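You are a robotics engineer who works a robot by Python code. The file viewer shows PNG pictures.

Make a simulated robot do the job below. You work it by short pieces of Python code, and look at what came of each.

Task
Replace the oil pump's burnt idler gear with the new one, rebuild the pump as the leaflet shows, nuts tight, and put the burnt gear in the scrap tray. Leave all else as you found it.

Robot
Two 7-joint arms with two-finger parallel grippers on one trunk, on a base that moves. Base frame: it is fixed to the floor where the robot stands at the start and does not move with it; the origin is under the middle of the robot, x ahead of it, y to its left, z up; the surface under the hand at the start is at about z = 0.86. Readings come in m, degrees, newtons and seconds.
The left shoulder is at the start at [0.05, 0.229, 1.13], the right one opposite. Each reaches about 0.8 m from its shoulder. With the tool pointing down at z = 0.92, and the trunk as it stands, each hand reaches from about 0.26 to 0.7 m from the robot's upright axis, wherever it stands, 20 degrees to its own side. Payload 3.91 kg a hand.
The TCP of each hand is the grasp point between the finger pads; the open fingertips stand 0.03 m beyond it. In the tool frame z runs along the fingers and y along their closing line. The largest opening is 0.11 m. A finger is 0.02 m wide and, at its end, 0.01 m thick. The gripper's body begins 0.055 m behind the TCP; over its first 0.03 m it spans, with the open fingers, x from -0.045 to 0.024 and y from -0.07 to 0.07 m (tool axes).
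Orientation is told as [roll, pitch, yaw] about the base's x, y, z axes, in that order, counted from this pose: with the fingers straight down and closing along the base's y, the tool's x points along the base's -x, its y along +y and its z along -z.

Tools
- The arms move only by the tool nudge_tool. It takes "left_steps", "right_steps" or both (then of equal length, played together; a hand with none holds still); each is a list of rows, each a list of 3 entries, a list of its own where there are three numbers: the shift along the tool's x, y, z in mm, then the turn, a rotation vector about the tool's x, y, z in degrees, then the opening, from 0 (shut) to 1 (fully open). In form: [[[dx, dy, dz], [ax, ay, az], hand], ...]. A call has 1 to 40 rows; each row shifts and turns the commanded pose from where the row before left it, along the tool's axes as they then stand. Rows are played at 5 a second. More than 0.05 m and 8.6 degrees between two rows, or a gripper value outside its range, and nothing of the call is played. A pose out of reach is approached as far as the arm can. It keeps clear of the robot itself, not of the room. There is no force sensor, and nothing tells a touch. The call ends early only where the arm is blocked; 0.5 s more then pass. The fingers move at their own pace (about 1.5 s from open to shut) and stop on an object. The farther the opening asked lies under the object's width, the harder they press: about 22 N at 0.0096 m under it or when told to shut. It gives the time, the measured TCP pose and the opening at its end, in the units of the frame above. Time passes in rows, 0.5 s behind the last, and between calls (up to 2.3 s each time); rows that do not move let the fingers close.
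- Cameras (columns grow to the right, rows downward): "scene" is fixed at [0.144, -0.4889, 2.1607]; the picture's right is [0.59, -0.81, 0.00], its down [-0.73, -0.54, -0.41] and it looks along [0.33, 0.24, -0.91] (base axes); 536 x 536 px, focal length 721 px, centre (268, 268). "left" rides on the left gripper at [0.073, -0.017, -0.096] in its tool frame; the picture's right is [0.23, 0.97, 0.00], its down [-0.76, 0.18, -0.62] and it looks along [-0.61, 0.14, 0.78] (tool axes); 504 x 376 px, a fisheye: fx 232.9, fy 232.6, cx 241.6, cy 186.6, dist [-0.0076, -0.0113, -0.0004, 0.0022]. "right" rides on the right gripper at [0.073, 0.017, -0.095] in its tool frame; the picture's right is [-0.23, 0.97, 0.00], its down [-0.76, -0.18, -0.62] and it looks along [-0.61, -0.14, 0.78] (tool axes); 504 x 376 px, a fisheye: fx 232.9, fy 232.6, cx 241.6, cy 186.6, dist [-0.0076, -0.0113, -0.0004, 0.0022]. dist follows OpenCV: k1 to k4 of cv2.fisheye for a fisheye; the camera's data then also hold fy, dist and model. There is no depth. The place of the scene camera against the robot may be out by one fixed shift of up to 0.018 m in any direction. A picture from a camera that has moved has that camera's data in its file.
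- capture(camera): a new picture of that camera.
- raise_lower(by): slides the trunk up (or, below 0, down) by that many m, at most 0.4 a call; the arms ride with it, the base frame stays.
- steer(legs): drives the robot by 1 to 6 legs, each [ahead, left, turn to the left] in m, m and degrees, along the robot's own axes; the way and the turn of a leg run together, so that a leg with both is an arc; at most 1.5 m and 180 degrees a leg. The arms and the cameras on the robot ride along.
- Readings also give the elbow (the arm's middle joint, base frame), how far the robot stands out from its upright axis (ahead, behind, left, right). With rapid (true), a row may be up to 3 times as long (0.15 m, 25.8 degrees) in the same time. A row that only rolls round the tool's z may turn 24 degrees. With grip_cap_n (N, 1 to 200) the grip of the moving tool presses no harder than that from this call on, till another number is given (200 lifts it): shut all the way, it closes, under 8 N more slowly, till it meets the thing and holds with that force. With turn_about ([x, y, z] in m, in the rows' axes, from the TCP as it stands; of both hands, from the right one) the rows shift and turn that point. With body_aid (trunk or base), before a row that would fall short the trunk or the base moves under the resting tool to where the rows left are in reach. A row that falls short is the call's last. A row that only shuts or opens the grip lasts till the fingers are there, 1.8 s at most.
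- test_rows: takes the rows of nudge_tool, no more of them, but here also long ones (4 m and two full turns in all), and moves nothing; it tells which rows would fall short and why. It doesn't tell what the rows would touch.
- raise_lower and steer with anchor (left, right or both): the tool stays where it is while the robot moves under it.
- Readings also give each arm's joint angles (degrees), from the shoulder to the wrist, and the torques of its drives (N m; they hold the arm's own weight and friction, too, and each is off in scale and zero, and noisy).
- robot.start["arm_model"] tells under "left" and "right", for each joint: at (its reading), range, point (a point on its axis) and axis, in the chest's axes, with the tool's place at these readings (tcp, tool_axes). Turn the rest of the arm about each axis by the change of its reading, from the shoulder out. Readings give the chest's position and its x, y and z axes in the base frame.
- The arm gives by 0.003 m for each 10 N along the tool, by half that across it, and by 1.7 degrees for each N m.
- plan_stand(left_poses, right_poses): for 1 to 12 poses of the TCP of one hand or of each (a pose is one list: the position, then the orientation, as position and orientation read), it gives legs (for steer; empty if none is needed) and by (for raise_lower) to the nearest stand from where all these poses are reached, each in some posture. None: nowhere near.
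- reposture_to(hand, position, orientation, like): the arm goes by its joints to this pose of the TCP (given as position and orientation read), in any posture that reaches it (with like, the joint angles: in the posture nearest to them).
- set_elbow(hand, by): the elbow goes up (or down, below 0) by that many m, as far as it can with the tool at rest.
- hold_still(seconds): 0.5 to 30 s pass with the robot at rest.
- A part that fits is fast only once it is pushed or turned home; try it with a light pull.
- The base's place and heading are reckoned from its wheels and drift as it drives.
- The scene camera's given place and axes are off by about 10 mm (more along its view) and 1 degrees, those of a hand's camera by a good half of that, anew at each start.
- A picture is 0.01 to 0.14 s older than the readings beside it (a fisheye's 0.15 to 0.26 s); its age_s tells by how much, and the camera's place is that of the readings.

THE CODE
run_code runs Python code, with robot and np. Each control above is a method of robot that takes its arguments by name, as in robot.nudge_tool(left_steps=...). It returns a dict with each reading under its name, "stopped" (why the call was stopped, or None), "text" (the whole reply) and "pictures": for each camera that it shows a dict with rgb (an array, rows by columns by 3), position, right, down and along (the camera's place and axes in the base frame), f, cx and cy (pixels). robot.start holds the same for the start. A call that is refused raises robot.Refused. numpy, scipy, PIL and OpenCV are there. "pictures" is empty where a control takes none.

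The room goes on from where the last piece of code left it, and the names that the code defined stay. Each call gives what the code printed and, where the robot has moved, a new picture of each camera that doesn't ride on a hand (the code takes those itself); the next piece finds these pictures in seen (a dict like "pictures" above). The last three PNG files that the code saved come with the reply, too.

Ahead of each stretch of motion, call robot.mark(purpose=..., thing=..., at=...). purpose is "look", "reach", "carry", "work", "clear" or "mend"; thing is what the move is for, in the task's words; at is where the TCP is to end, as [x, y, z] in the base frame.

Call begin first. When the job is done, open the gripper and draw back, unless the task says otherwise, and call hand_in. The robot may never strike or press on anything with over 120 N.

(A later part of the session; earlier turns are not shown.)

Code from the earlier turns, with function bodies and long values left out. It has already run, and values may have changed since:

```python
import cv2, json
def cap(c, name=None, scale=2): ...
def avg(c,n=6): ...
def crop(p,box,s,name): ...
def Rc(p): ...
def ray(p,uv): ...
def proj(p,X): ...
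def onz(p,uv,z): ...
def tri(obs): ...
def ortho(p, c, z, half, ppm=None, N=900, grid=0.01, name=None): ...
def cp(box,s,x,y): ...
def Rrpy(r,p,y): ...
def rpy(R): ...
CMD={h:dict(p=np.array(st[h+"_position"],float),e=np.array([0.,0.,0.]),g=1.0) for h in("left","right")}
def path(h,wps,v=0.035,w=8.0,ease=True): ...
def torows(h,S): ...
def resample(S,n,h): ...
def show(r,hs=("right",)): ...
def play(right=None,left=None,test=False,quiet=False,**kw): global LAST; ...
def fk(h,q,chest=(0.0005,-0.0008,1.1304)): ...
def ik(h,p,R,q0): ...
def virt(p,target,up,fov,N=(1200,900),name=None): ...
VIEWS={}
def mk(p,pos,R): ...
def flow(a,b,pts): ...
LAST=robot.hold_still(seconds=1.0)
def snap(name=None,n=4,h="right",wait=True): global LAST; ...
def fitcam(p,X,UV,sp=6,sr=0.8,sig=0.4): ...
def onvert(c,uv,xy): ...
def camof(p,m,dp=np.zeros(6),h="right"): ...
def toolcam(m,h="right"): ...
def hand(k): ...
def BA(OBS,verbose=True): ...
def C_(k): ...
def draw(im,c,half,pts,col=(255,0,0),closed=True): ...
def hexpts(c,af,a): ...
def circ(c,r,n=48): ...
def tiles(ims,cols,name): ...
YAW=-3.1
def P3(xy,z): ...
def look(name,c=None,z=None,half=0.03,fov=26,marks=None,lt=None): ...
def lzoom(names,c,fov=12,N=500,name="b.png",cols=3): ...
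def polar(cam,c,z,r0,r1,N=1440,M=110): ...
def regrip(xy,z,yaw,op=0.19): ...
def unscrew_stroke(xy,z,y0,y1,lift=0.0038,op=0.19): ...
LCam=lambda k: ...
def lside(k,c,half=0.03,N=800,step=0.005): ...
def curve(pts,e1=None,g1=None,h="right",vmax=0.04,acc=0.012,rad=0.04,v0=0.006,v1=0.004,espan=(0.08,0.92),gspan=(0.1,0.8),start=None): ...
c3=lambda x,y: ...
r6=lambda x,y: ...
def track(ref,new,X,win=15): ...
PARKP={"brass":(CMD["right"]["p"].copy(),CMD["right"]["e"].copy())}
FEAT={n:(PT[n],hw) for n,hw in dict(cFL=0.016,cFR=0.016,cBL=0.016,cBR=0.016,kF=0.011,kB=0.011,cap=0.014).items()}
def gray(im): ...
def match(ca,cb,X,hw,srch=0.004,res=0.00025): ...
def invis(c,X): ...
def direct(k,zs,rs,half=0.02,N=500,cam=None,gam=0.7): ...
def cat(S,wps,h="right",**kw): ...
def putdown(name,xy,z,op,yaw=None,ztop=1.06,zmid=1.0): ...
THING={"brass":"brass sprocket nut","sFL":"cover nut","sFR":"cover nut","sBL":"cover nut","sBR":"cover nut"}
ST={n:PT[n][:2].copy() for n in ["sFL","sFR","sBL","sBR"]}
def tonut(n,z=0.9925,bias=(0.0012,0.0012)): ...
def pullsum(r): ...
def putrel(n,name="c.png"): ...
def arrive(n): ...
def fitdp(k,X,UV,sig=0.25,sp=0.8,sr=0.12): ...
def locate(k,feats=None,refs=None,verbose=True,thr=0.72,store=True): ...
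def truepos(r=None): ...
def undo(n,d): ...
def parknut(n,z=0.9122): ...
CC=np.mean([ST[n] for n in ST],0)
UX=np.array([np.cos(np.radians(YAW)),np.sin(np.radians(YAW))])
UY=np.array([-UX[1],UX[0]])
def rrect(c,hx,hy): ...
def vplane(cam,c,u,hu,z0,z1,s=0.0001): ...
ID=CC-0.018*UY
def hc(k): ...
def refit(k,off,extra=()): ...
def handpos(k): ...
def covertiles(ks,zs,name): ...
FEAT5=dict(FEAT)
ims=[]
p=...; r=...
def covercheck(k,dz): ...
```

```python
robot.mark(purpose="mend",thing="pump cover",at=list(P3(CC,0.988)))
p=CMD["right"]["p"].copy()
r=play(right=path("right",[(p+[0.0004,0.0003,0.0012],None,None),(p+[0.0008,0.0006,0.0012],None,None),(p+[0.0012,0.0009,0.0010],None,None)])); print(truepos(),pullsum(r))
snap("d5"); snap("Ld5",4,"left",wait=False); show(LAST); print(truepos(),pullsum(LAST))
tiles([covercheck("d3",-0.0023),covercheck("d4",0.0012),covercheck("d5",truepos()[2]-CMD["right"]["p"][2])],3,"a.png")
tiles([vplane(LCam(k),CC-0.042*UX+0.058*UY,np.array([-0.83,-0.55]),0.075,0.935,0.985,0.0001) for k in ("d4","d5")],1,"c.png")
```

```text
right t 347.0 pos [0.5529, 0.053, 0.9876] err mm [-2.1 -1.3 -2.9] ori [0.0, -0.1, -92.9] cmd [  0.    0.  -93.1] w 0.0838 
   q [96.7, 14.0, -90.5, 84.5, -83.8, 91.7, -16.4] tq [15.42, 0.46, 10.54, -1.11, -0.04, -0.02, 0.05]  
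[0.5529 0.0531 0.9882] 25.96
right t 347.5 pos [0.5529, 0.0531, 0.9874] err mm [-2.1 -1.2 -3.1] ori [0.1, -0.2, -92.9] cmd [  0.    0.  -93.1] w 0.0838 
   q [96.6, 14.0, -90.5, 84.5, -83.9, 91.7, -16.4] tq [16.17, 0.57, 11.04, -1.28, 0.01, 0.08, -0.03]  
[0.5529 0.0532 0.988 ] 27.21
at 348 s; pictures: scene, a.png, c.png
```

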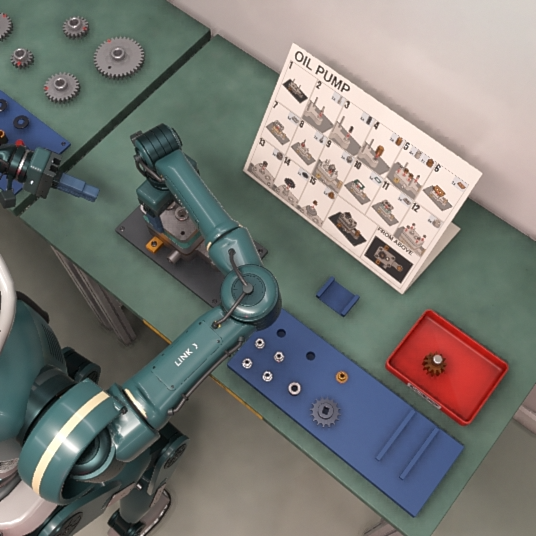

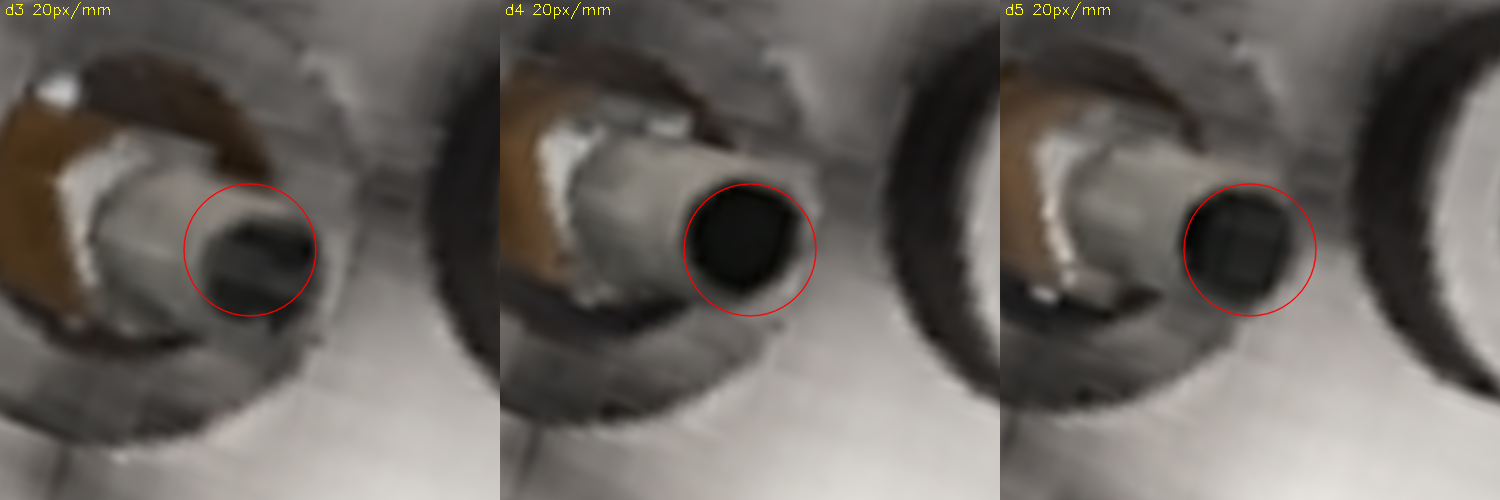

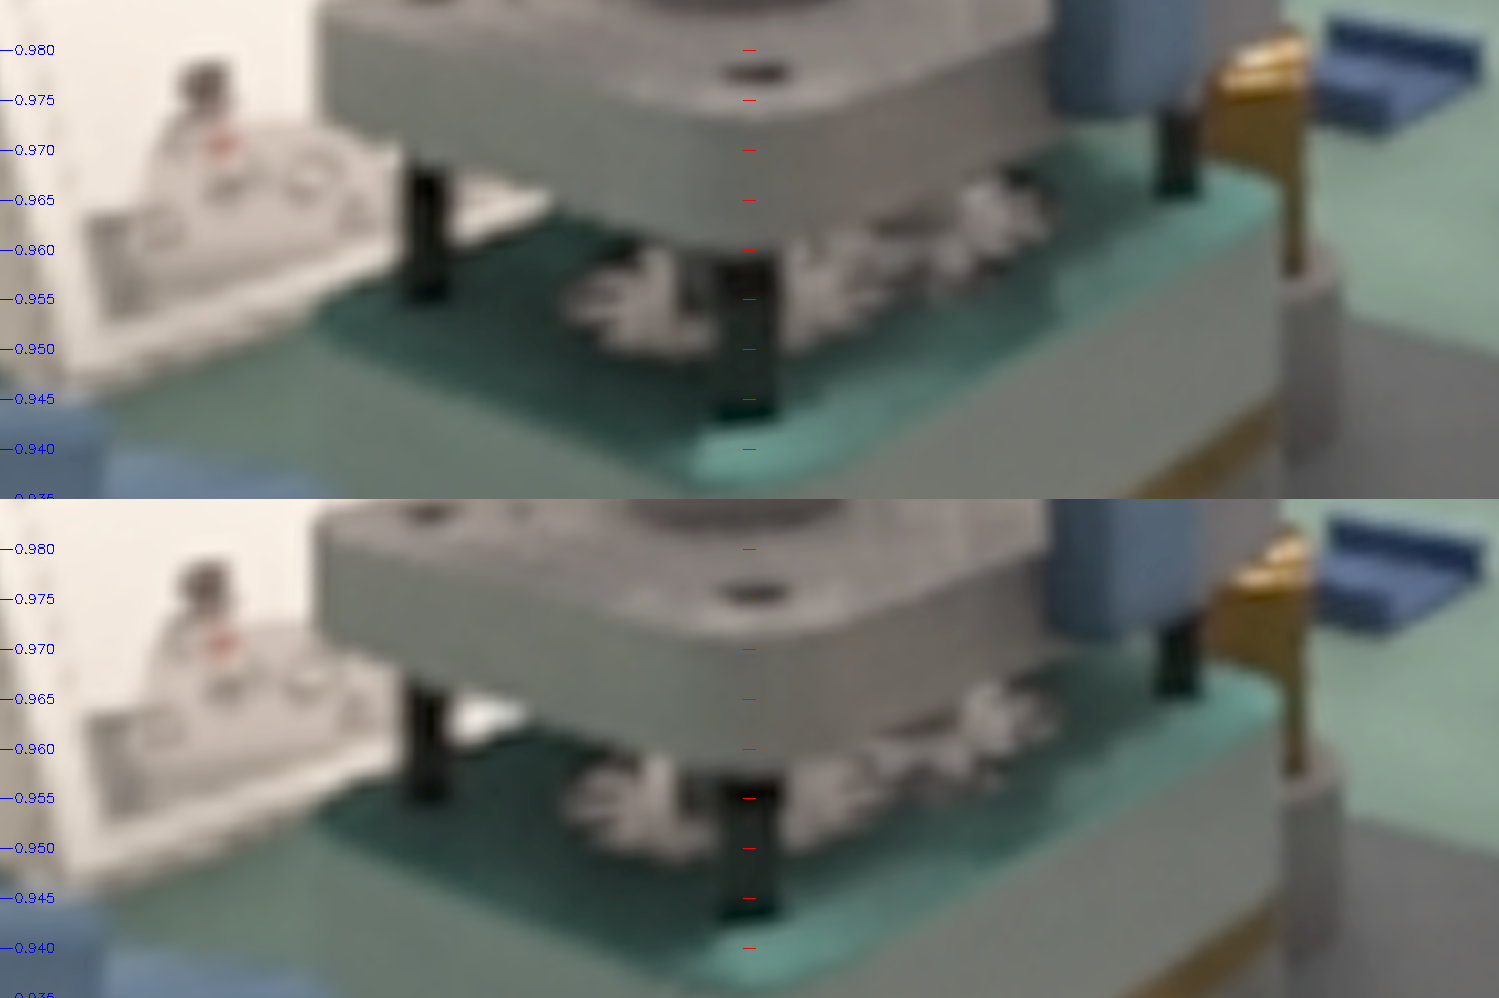

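```python
robot.mark(purpose="work",thing="pump cover",at=list(P3(CC,0.967)))
p=CMD["right"]["p"].copy()
r=play(right=path("right",[(p+[0,0,-0.009],None,None,0.002)])); print(truepos(),pullsum(r))
if pullsum(r)>23.5:
    r=play(right=path("right",[(P3(p,0.9658),None,None,0.0025)])); print(truepos(),pullsum(r))
cam,lc=look("d6",fov=40,c=P3(CC,0.95))
tiles([vplane(LCam(k),CC-0.042*UX+0.058*UY,np.array([-0.83,-0.55]),0.075,0.925,0.985,0.0001) for k in ("c2","d6")],1,"c.png")
```

```text
right t 348.9 pos [0.5535, 0.0523, 0.9785] err mm [-1.5 -2.  -3. ] ori [0.0, -0.2, -92.9] cmd [  0.    0.  -93.1] w 0.0838 
   q [95.8, 13.9, -91.1, 84.5, -84.6, 90.9, -16.4] tq [16.17, 0.79, 10.34, -1.61, -0.05, 0.12, 0.01]  
[0.5535 0.0524 0.9791] 26.51
right t 350.5 pos [0.5527, 0.0532, 0.9665] err mm [-2.3 -1.1  0.7] ori [-0.1, -0.2, -92.9] cmd [  0.    0.  -93.1] w 0.0838 
   q [94.5, 13.7, -91.8, 84.2, -85.5, 90.0, -16.6] tq [13.01, -0.37, 8.76, -1.63, -0.36, -0.52, -0.04]  
[0.5527 0.0533 0.9671] 21.77
right t 351.0 pos [0.5527, 0.0532, 0.9665] err mm [-2.3 -1.1  0.7] ori [-0.1, -0.2, -92.9] cmd [  0.    0.  -93.1] w 0.0838 
   q [94.6, 13.7, -91.8, 84.2, -85.5, 90.0, -16.6] tq [13.86, 0.41, 9.11, -1.41, -0.26, -0.59, -0.01]
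at 351 s; pictures: scene, a.png, c.png
```

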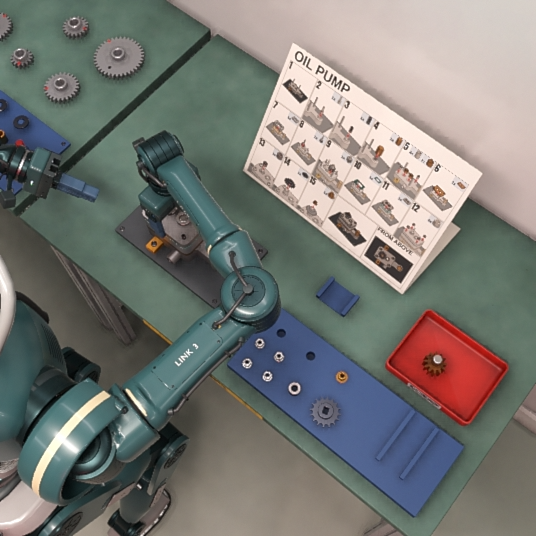

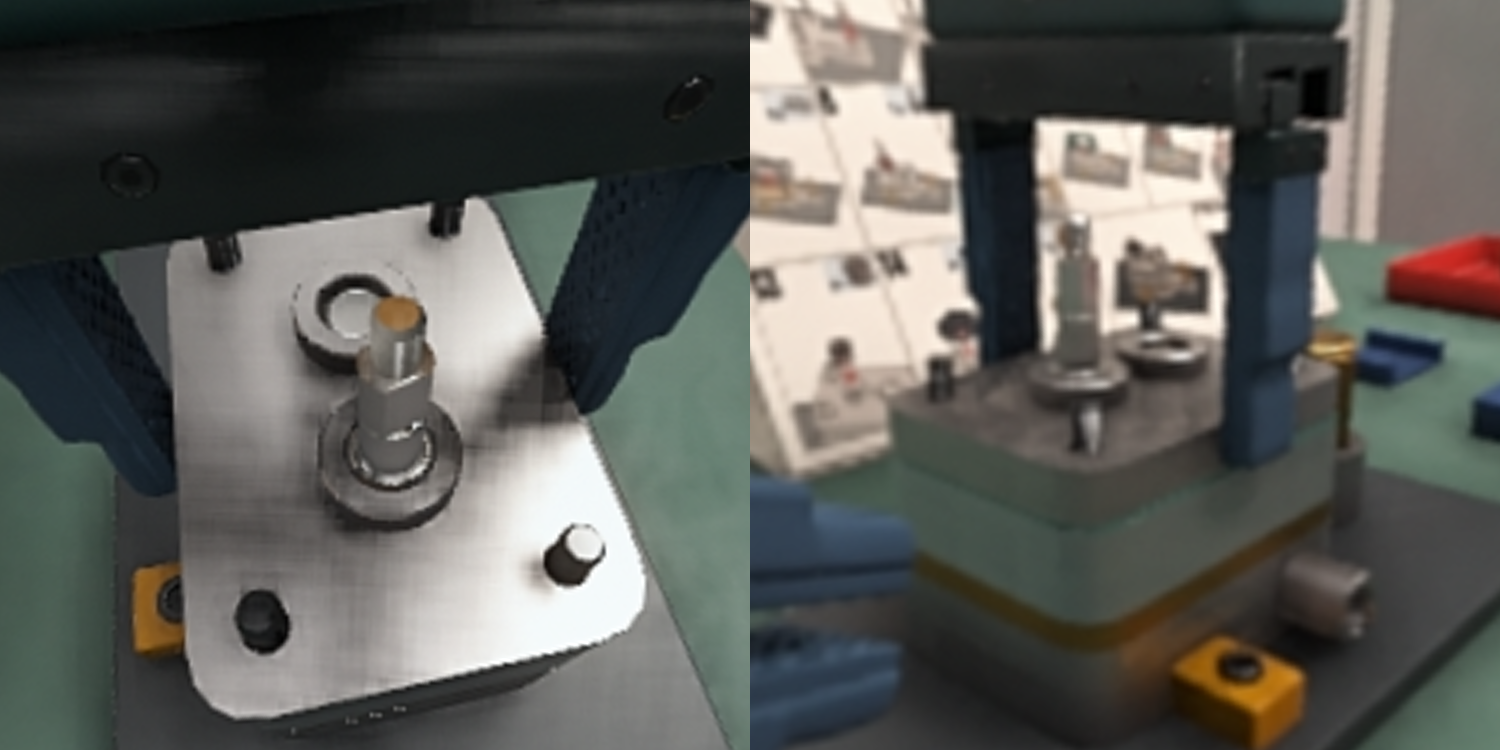

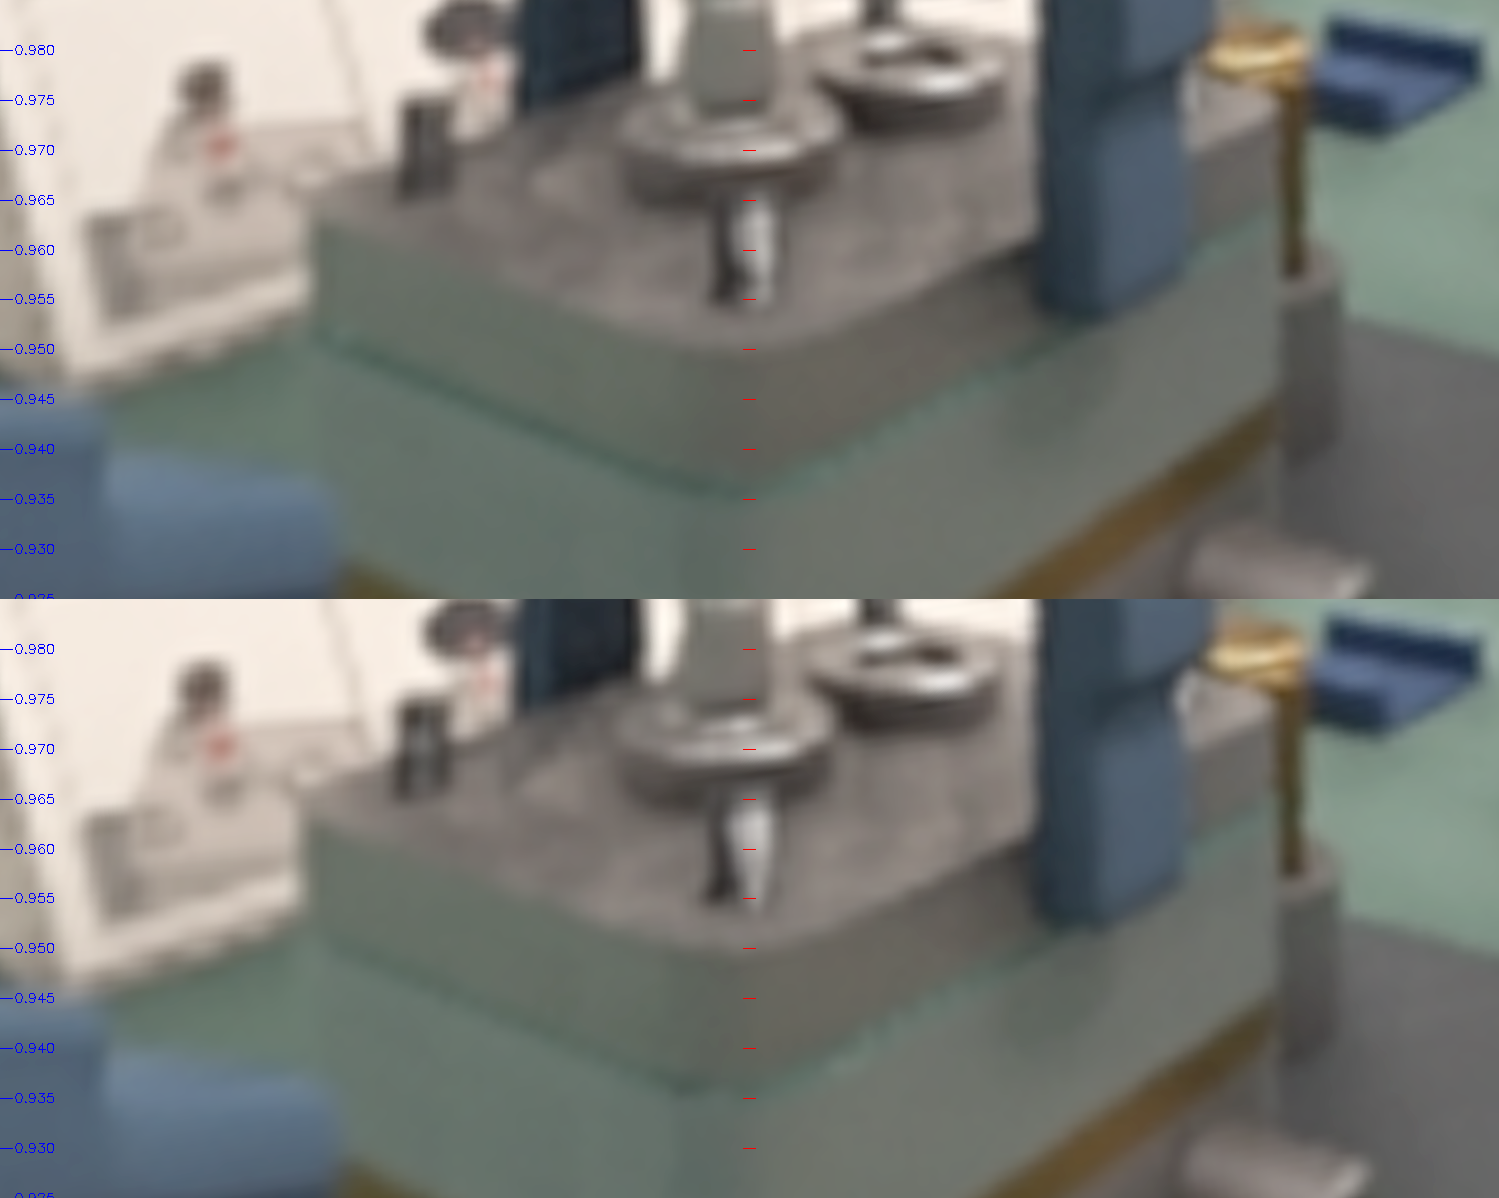

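```python
def finddisc(cam,c,z,r_in,r_out,half=0.012,srch=0.005):
    """centre of a dark disc in a bright ring, in the plane z"""
    N=int(2*half/0.0001); g=cv2.cvtColor(ortho(cam,c,z,half,N=N,grid=0),cv2.COLOR_RGB2GRAY).astype(np.float32)
    g=np.sqrt(g); M=int(r_out/0.0001)+1; ii,jj=np.mgrid[-M:M+1,-M:M+1]; rr=np.hypot(ii,jj)*0.0001
    a=((rr>r_in-0.0012)&(rr<r_in-0.0002)).astype(np.float32); b=((rr>r_in+0.0002)&(rr<r_out)).astype(np.float32)
    sc=cv2.filter2D(g,-1,b/b.sum()-a/a.sum()); m=int(srch/0.0001); w=sc[N//2-m:N//2+m,N//2-m:N//2+m]; i,j=np.unravel_index(w.argmax(),w.shape)
    return np.array([-(i-m+.5),-(j-m+.5)])*0.0001,w.max()
def inhand(k,zin,r_in=0.004,r_out=0.0052):
    cm=VIEWS[k]["cmd_p"]; return finddisc(hc(k),cm,cm[2]-zin,r_in,r_out)
def handtile(k,zin,off,rs=(0.004,),half=0.015,N=500):
    cm=VIEWS[k]["cmd_p"]; im=ortho(hc(k),cm,cm[2]-zin,half,N=N,grid=0); im=(255*(im/255.)**0.7).astype(np.uint8)
    draw(im,cm,half,circ(cm,0.0002),(0,255,0))
    for q in rs: draw(im,cm,half,circ(cm[:2]+off,q))
    cv2.putText(im,k+" off %.1f %.1f"%tuple(off*1000),(4,14),0,0.5,(255,255,0),1); return im
def fetch(name,k,ztrue,ztop,op=0.24,r_in=0.004,r_out=0.0052,zlift=1.075):
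    pp,ee=PARKP[name]; p=CMD["right"]["p"]
    robot.mark(purpose="reach",thing=THING.get(name,name),at=list(P3(pp,ztrue)))
    S=curve([P3(p,zlift),P3(pp,1.02),P3(pp,ztrue+0.003)],e1=ee,g1=op,v0=0.004,v1=0.003,espan=(0.15,0.88),gspan=(0.3,0.7))
    play(right=S,quiet=True); snap(k); show(LAST); t=truepos()
    off,sc=inhand(k,t[2]-ztop,r_in,r_out); print("true z",t[2],"off",off*1000,sc)
    return off,t
robot.mark(purpose="clear",thing="pump cover",at=list(P3(CC,1.05)))
p=CMD["right"]["p"].copy()
play(right=path("right",[(p+[-0.0005,-0.0005,0.002],None,None),(None,None,0.88)]),quiet=True)
off,t=fetch("sFR","k_sFR",0.9150,0.8913,zlift=1.09)
tiles([handtile("k_sFR",t[2]-0.8913,off)]+[handtile(k,z,inhand(k,z)[0]) for k,z in[("put_sFR",0.0232),("f_sBR",0.0245)]],3,"a.png")
```

```text
right t 355.6 pos [0.4565, -0.2195, 0.9137] err mm [-1.5 -1.5 -4.3] ori [0.0, 0.0, -123.1] cmd [   0.     0.  -123.1] w 0.0268 
   q [87.3, 68.5, -93.5, 122.1, -94.1, 85.4, -3.1] tq [9.29, 0.87, 8.72, -0.04, 0.06, 0.08, 0.0]  
true z 0.9143 off [1.45 4.45] 8.281957
at 356 s; pictures: scene, a.png
```

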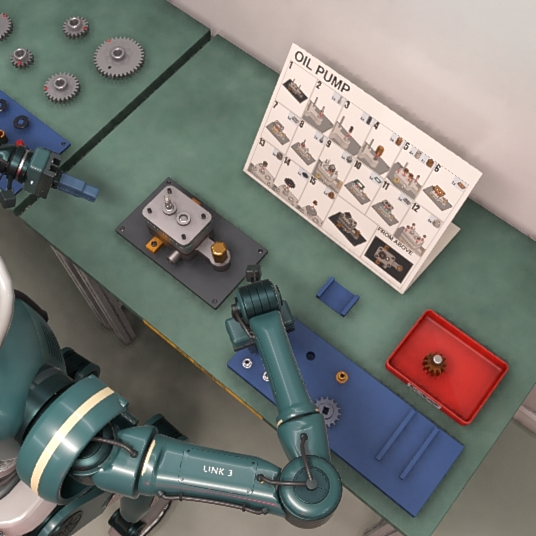

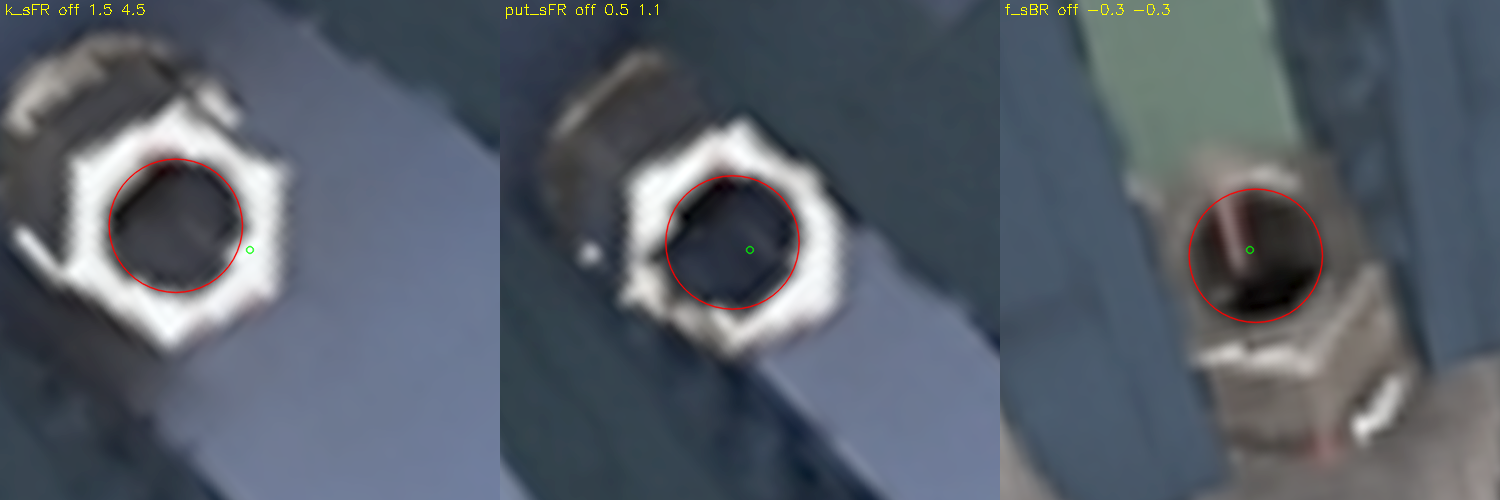

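```python
def centre_and_grip(k,off,t,ztrue,ztop,r_in=0.004,r_out=0.0052,tol=0.0013):
    for i in range(2):
        dz=ztrue-t[2]
        if np.linalg.norm(off)<tol*0.6 and abs(dz)<0.001: break
        p=CMD["right"]["p"]+np.r_[off*0.9,dz*0.9 if abs(dz)>0.0005 else 0]
        play(right=path("right",[(p,None,None,0.003)]),quiet=True); snap(k+"b"); t=truepos(); off,sc=inhand(k+"b",t[2]-ztop,r_in,r_out); print("true z",t[2],"off",off*1000,sc)
        if np.linalg.norm(off)<tol and abs(ztrue-t[2])<0.0013: break
    r=play(right=path("right",[(None,None,0.0)])); snap(k+"g",3,wait=False); t=truepos(); zin=t[2]-ztop
    off,sc=inhand(k+"g",zin,r_in,r_out); print("gripped zin",zin,"off",off*1000,sc); return zin
zin=centre_and_grip("k_sFR",off,t,0.9150,0.8913)
tiles([handtile("k_sFRg",zin,inhand("k_sFRg",zin)[0])],1,"c.png")
```

```text
true z 0.9174 off [-1.05  0.35] 8.370322
true z 0.9166000000000001 off [-1.15 -1.35] 8.043895
right t 358.6 pos [0.458, -0.214, 0.916] err mm [-0.4 -0.3 -0.5] ori [0.0, 0.0, -123.1] cmd [   0.     0.  -123.1] w 0.0125 
   q [87.1, 67.6, -93.5, 121.9, -94.3, 85.3, -2.3] tq [8.9, 0.72, 8.9, 0.04, 0.01, 0.01, 0.01]  
gripped zin 0.0253000000000001 off [-1.35 -1.25] 8.228778
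at 359 s; pictures: scene, c.png
```

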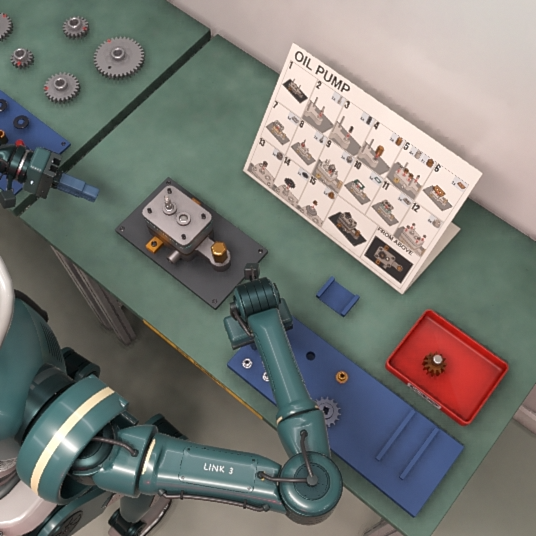

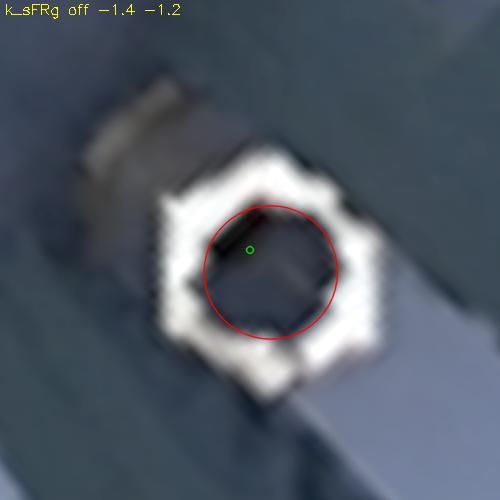

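```python
def Rxy(yaw): return Rrpy(0,0,yaw)[:2,:2]
REF6=["A","g3","g7","g8","f_sBR","n4","f_sBL","f_sFL"]
FEAT6=dict(FEAT)
FEAT6.update({"bossI":(P3(ID,0.9535),0.015)})
for sx,sy,nm in[(1,1,"BL"),(1,-1,"BR"),(-1,1,"FL"),(-1,-1,"FR")]: FEAT6["cov"+nm]=(P3(CC+sx*0.040*UX+sy*0.055*UY,0.9475),0.006)
def nutpos(k,zin,r_in=0.004,r_out=0.0052):
    """world xy of the held nut's hole, from the located camera"""
    c=C_(k); hp=handpos(k); o,sc=finddisc(c,hp,hp[2]-zin,r_in,r_out); return hp[:2]+o,hp,sc
def bring(n,zin,kg):
    off=Rxy(PARKP[n][1][2]).T@inhand(kg,zin)[0]; off[1]*=0.5; INH[n]=(zin,off); print("in hand",off*1000)
    tg=ST[n]-Rxy(YAW+30)@off+np.array([0.0013,0.0012]); p=CMD["right"]["p"]; zh=0.9675+zin+0.0065
    robot.mark(purpose="carry",thing="cover nut",at=list(P3(ST[n],0.9625+zin)))
    play(right=curve([P3(p,1.02),P3(tg,1.085),P3(tg,zh)],e1=(0,0,YAW+30),v0=0.004,v1=0.003,espan=(0.08,0.88)),quiet=True)
    return measure(n,"h_"+n,zin)
def measure(n,k,zin,pics=True):
    cam,lc=look(k); locate(k,FEAT6,REF6,thr=0.78); q,hp,sc=nutpos(k,zin); e=q-ST[n]
    print("nut off",e*1000,"gap",(hp[2]-zin-0.9675)*1000,"score",sc,"pull",pullsum(LAST))
    im=ortho(C_(k),ST[n],hp[2]-zin,0.018,N=750,grid=0); im=(255*(im/255.)**0.7).astype(np.uint8); draw(im,ST[n],0.018,circ(q,0.004)); draw(im,ST[n],0.018,circ(ST[n],0.004),(0,255,0))
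    tiles([im,lside(k,P3(ST[n],0.962),0.025,750)],2,"b.png")
    return e,hp[2]-zin-0.9675
INH={}
e,gap=bring("sFR",0.0250,"k_sFRg")
```

```text
in hand [-1.646  -0.2096]
right t 364.3 pos [0.5213, 0.0118, 0.9968] err mm [-1.9  0.7 -2.2] ori [0.0, -0.2, 26.8] cmd [ 0.   0.  26.9] w 0.0124 
   q [94.5, 23.2, -85.9, 97.3, -85.3, 95.2, -132.3] tq [14.21, -0.11, 9.74, -1.16, 0.08, 0.12, -0.01]  
locate h_sFR dp [-0.79  0.73 -3.28  0.09 -0.36  0.02] ['cFL/g8/0.82', 'cFR/n4/0.82', 'kF/n4/0.92', 'cap/n4/0.96', 'covFL/n4/0.84', 'covFR/n4/0.93'] res [0.3 0.  0.2 0.4 1.8 0.4]
nut off [ 2.7015 -1.5789] gap 3.2240338251072753 score 1.2258233 pull 23.950000000000003
at 364 s; pictures: scene, a.png, b.png
```

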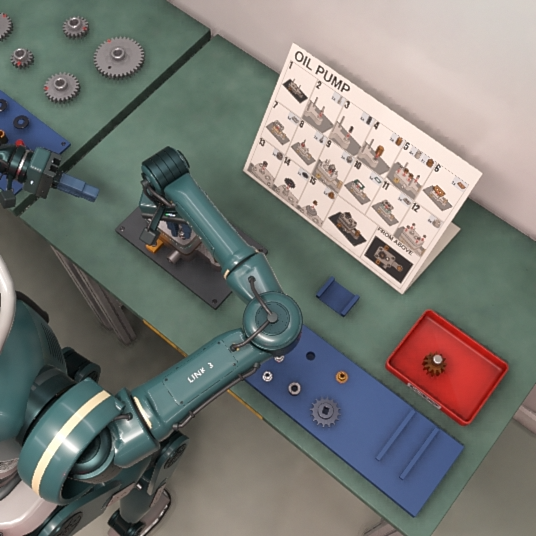

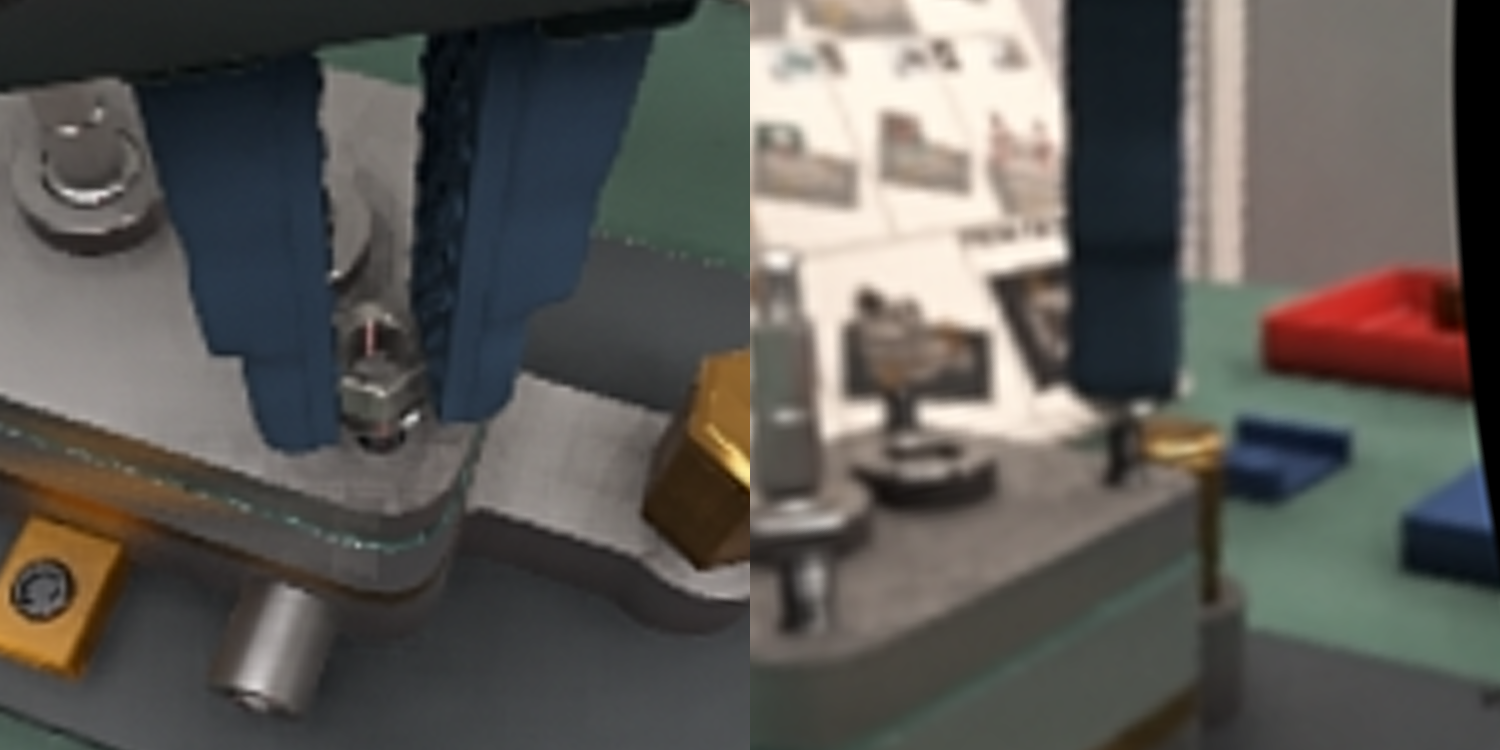

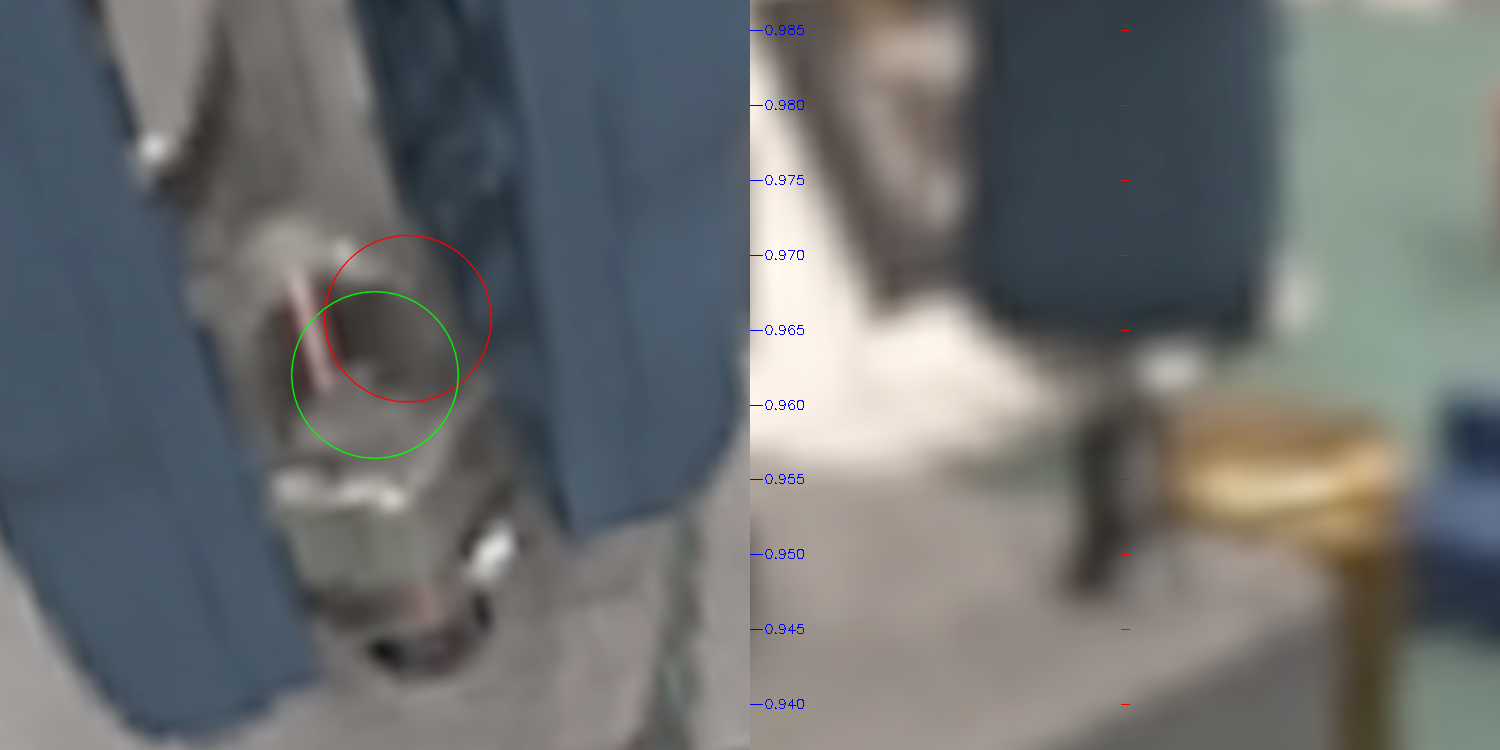

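```python
def measure(n,k,zin,new=True):
    if new:
        cam,lc=look(k); locate(k,FEAT6,REF6,thr=0.78)
    hp=handpos(k); q=hp[:2]+Rxy(VIEWS[k]["cmd_e"][2])@INH[n][1]; e=q-ST[n]
    print("nut off",e*1000,"gap",(hp[2]-zin-0.9675)*1000,"pull",pullsum(LAST),"reading-based",(truepos()[:2]+Rxy(VIEWS[k]["cmd_e"][2])@INH[n][1]-ST[n])*1000)
    im=ortho(C_(k),ST[n],hp[2]-zin,0.018,N=750,grid=0); im=(255*(im/255.)**0.7).astype(np.uint8); draw(im,ST[n],0.018,circ(q,0.004)); draw(im,ST[n],0.018,circ(ST[n],0.004),(0,255,0))
    draw(im,ST[n],0.018,hexpts(q,0.013,VIEWS[k]["cmd_e"][2]+90),(255,255,0))
    tiles([im,lside(k,P3(ST[n],0.962),0.025,750)],2,"b.png")
    return e,hp[2]-zin-0.9675
print(np.round(INH["sFR"][1]*1000,2))
e,gap=measure("sFR","h_sFR",0.025,new=False)
cam=C_("h_sFR"); tiles([virt(cam,P3(ST["sFR"],0.966),(0,0,1),30,(750,750)),virt(LCam("h_sFR"),P3(ST["sFR"],0.966),(0,0,1),20,(750,750))],2,"a.png")
```

```text
[-1.65 -0.21]
nut off [0.5142 1.9289] gap 3.2240338251072753 pull 23.950000000000003 reading-based [-0.59    1.9986]
at 364 s; pictures: b.png, a.png
```

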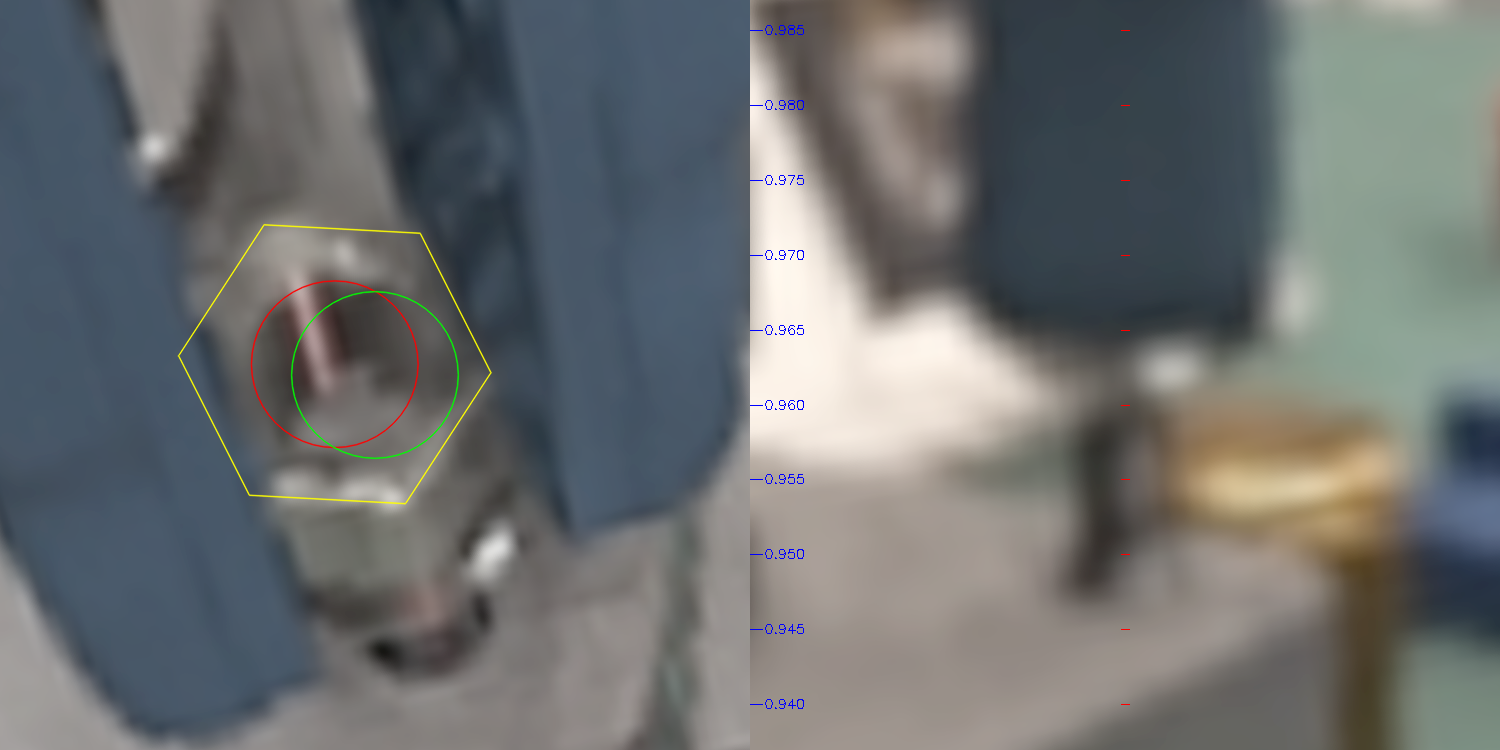

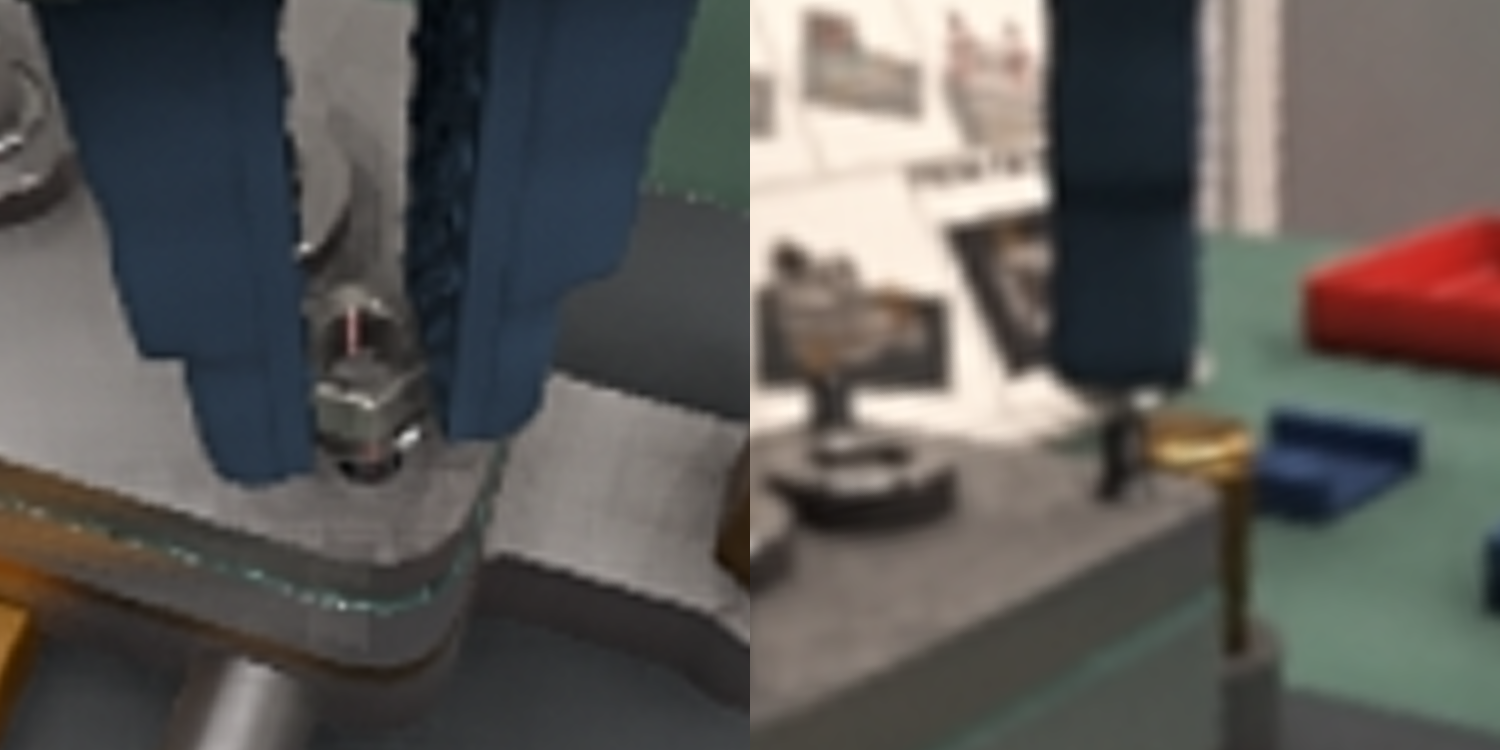

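```python
robot.mark(purpose="carry",thing="cover nut",at=list(P3(ST["sFR"],0.9875)))
p=CMD["right"]["p"]+np.array([-0.0003,-0.0015,-0.0018])
play(right=path("right",[(p,None,None,0.0015)]),quiet=True)
e,gap=measure("sFR","h_sFR2",0.025)
```

```text
right t 365.3 pos [0.5216, 0.0092, 0.9961] err mm [-1.3 -0.4 -1.1] ori [0.0, -0.3, 26.8] cmd [ 0.   0.  26.9] w 0.0124 
   q [94.4, 23.5, -85.9, 97.7, -85.4, 95.1, -132.2] tq [13.57, 0.16, 9.58, -1.13, 0.05, 0.09, -0.01]  
locate h_sFR2 dp [-1.22  0.66 -2.63  0.12 -0.4   0.05] ['cFL/A/0.86', 'cFR/n4/0.88', 'kF/n4/0.93', 'cap/n4/0.97', 'bossI/n4/0.88', 'covFL/n4/0.89', 'covFR/n4/0.83'] res [0.6 0.1 0.3 0.5 0.4 0.7 0.5]
nut off [-0.2218  0.3559] gap 2.0700970081601877 pull 23.15 reading-based [-0.29   -0.6014]
at 365 s; pictures: scene, a.png, b.png
```

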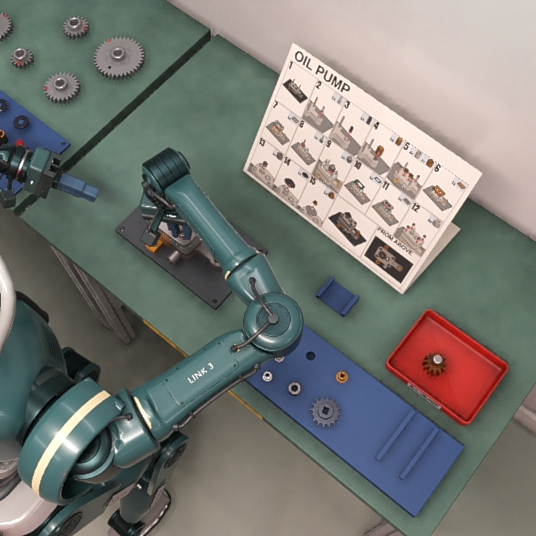

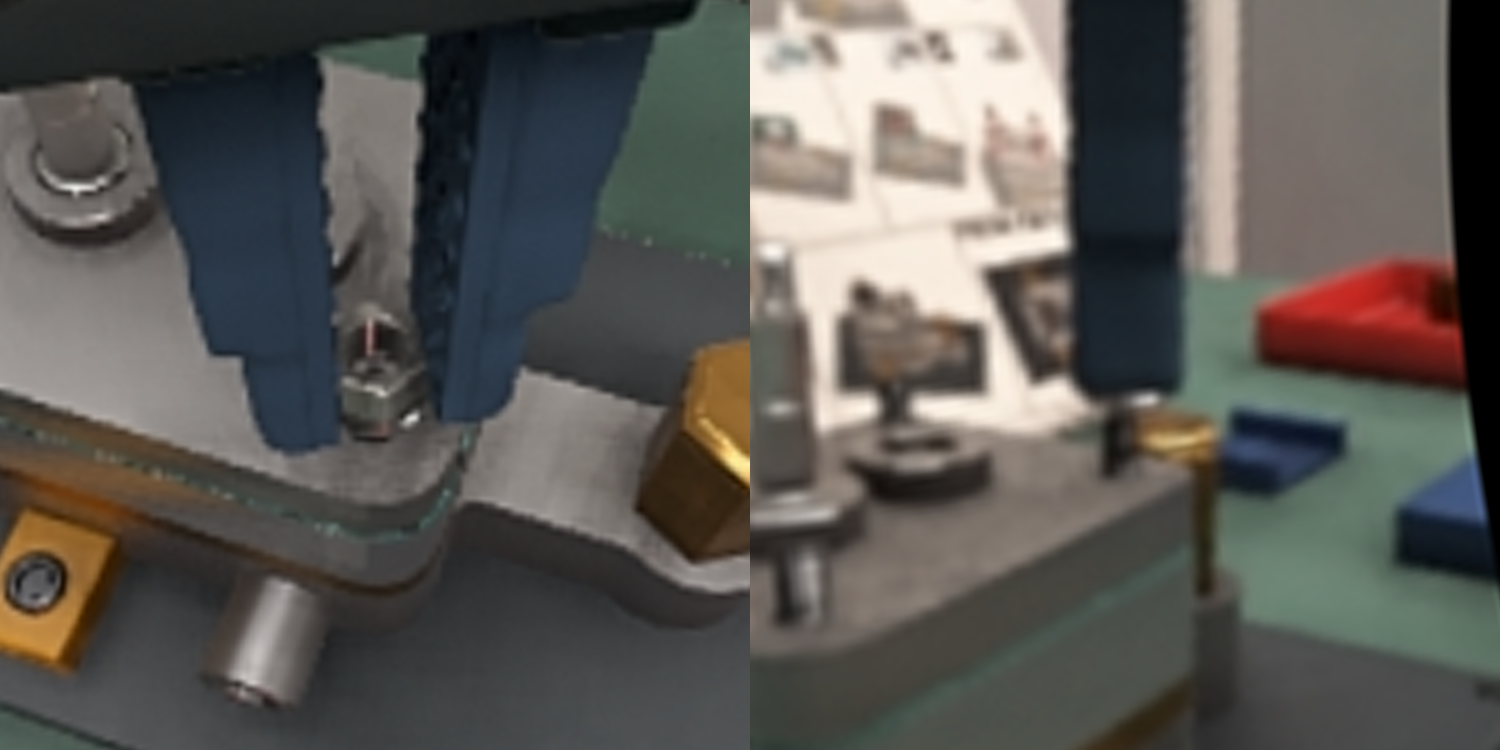

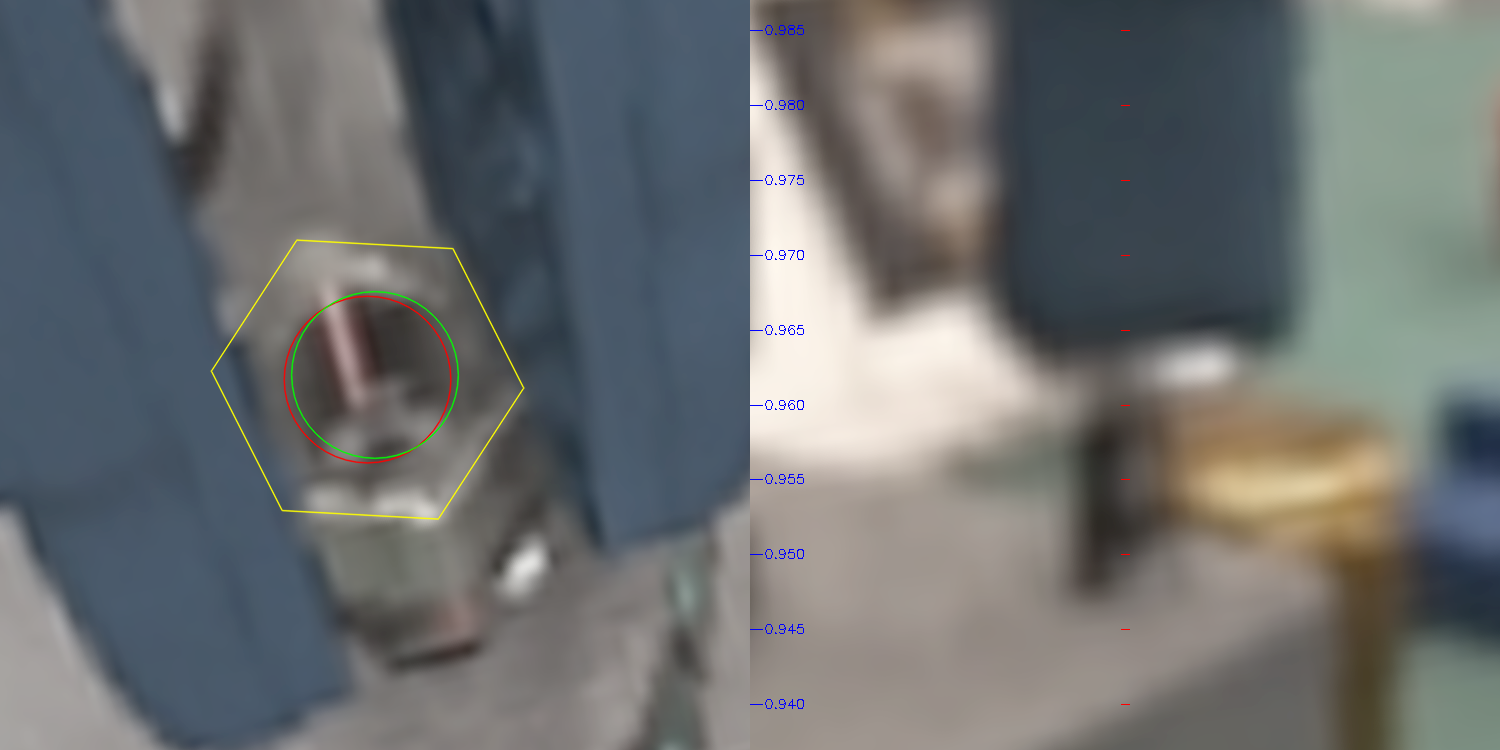

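```python
p=CMD["right"]["p"]+np.array([0.0001,-0.0001,-0.006])
play(right=path("right",[(p,None,None,0.0015)]),quiet=True)
e,gap=measure("sFR","h_sFR3",0.025)
```

```text
right t 367.4 pos [0.5217, 0.0094, 0.9894] err mm [-1.3 -0.1 -1.8] ori [0.1, 0.0, 26.7] cmd [ 0.   0.  26.9] w 0.0124 
   q [93.8, 23.4, -86.3, 97.5, -85.9, 94.7, -132.4] tq [13.68, 0.26, 9.34, -0.55, 0.11, 0.22, -0.02]  
locate h_sFR3 dp [-0.38  0.43 -3.09  0.14 -0.13 -0.03] ['cFL/n4/0.91', 'cFR/n4/0.87', 'cBL/n4/0.89', 'cBR/n4/0.85', 'kF/n4/0.94', 'cap/n4/0.97', 'bossI/n4/0.80', 'covFL/n4/0.93', 'covFR/f_sBR/0.84'] res [0.  0.1 1.2 0.4 0.  0.7 0.8 0.6 1.9]
nut off [0.7201 0.025 ] gap -4.3878797079085485 pull 23.02 reading-based [-0.19   -0.4014]
at 367 s; pictures: scene, a.png, b.png
```

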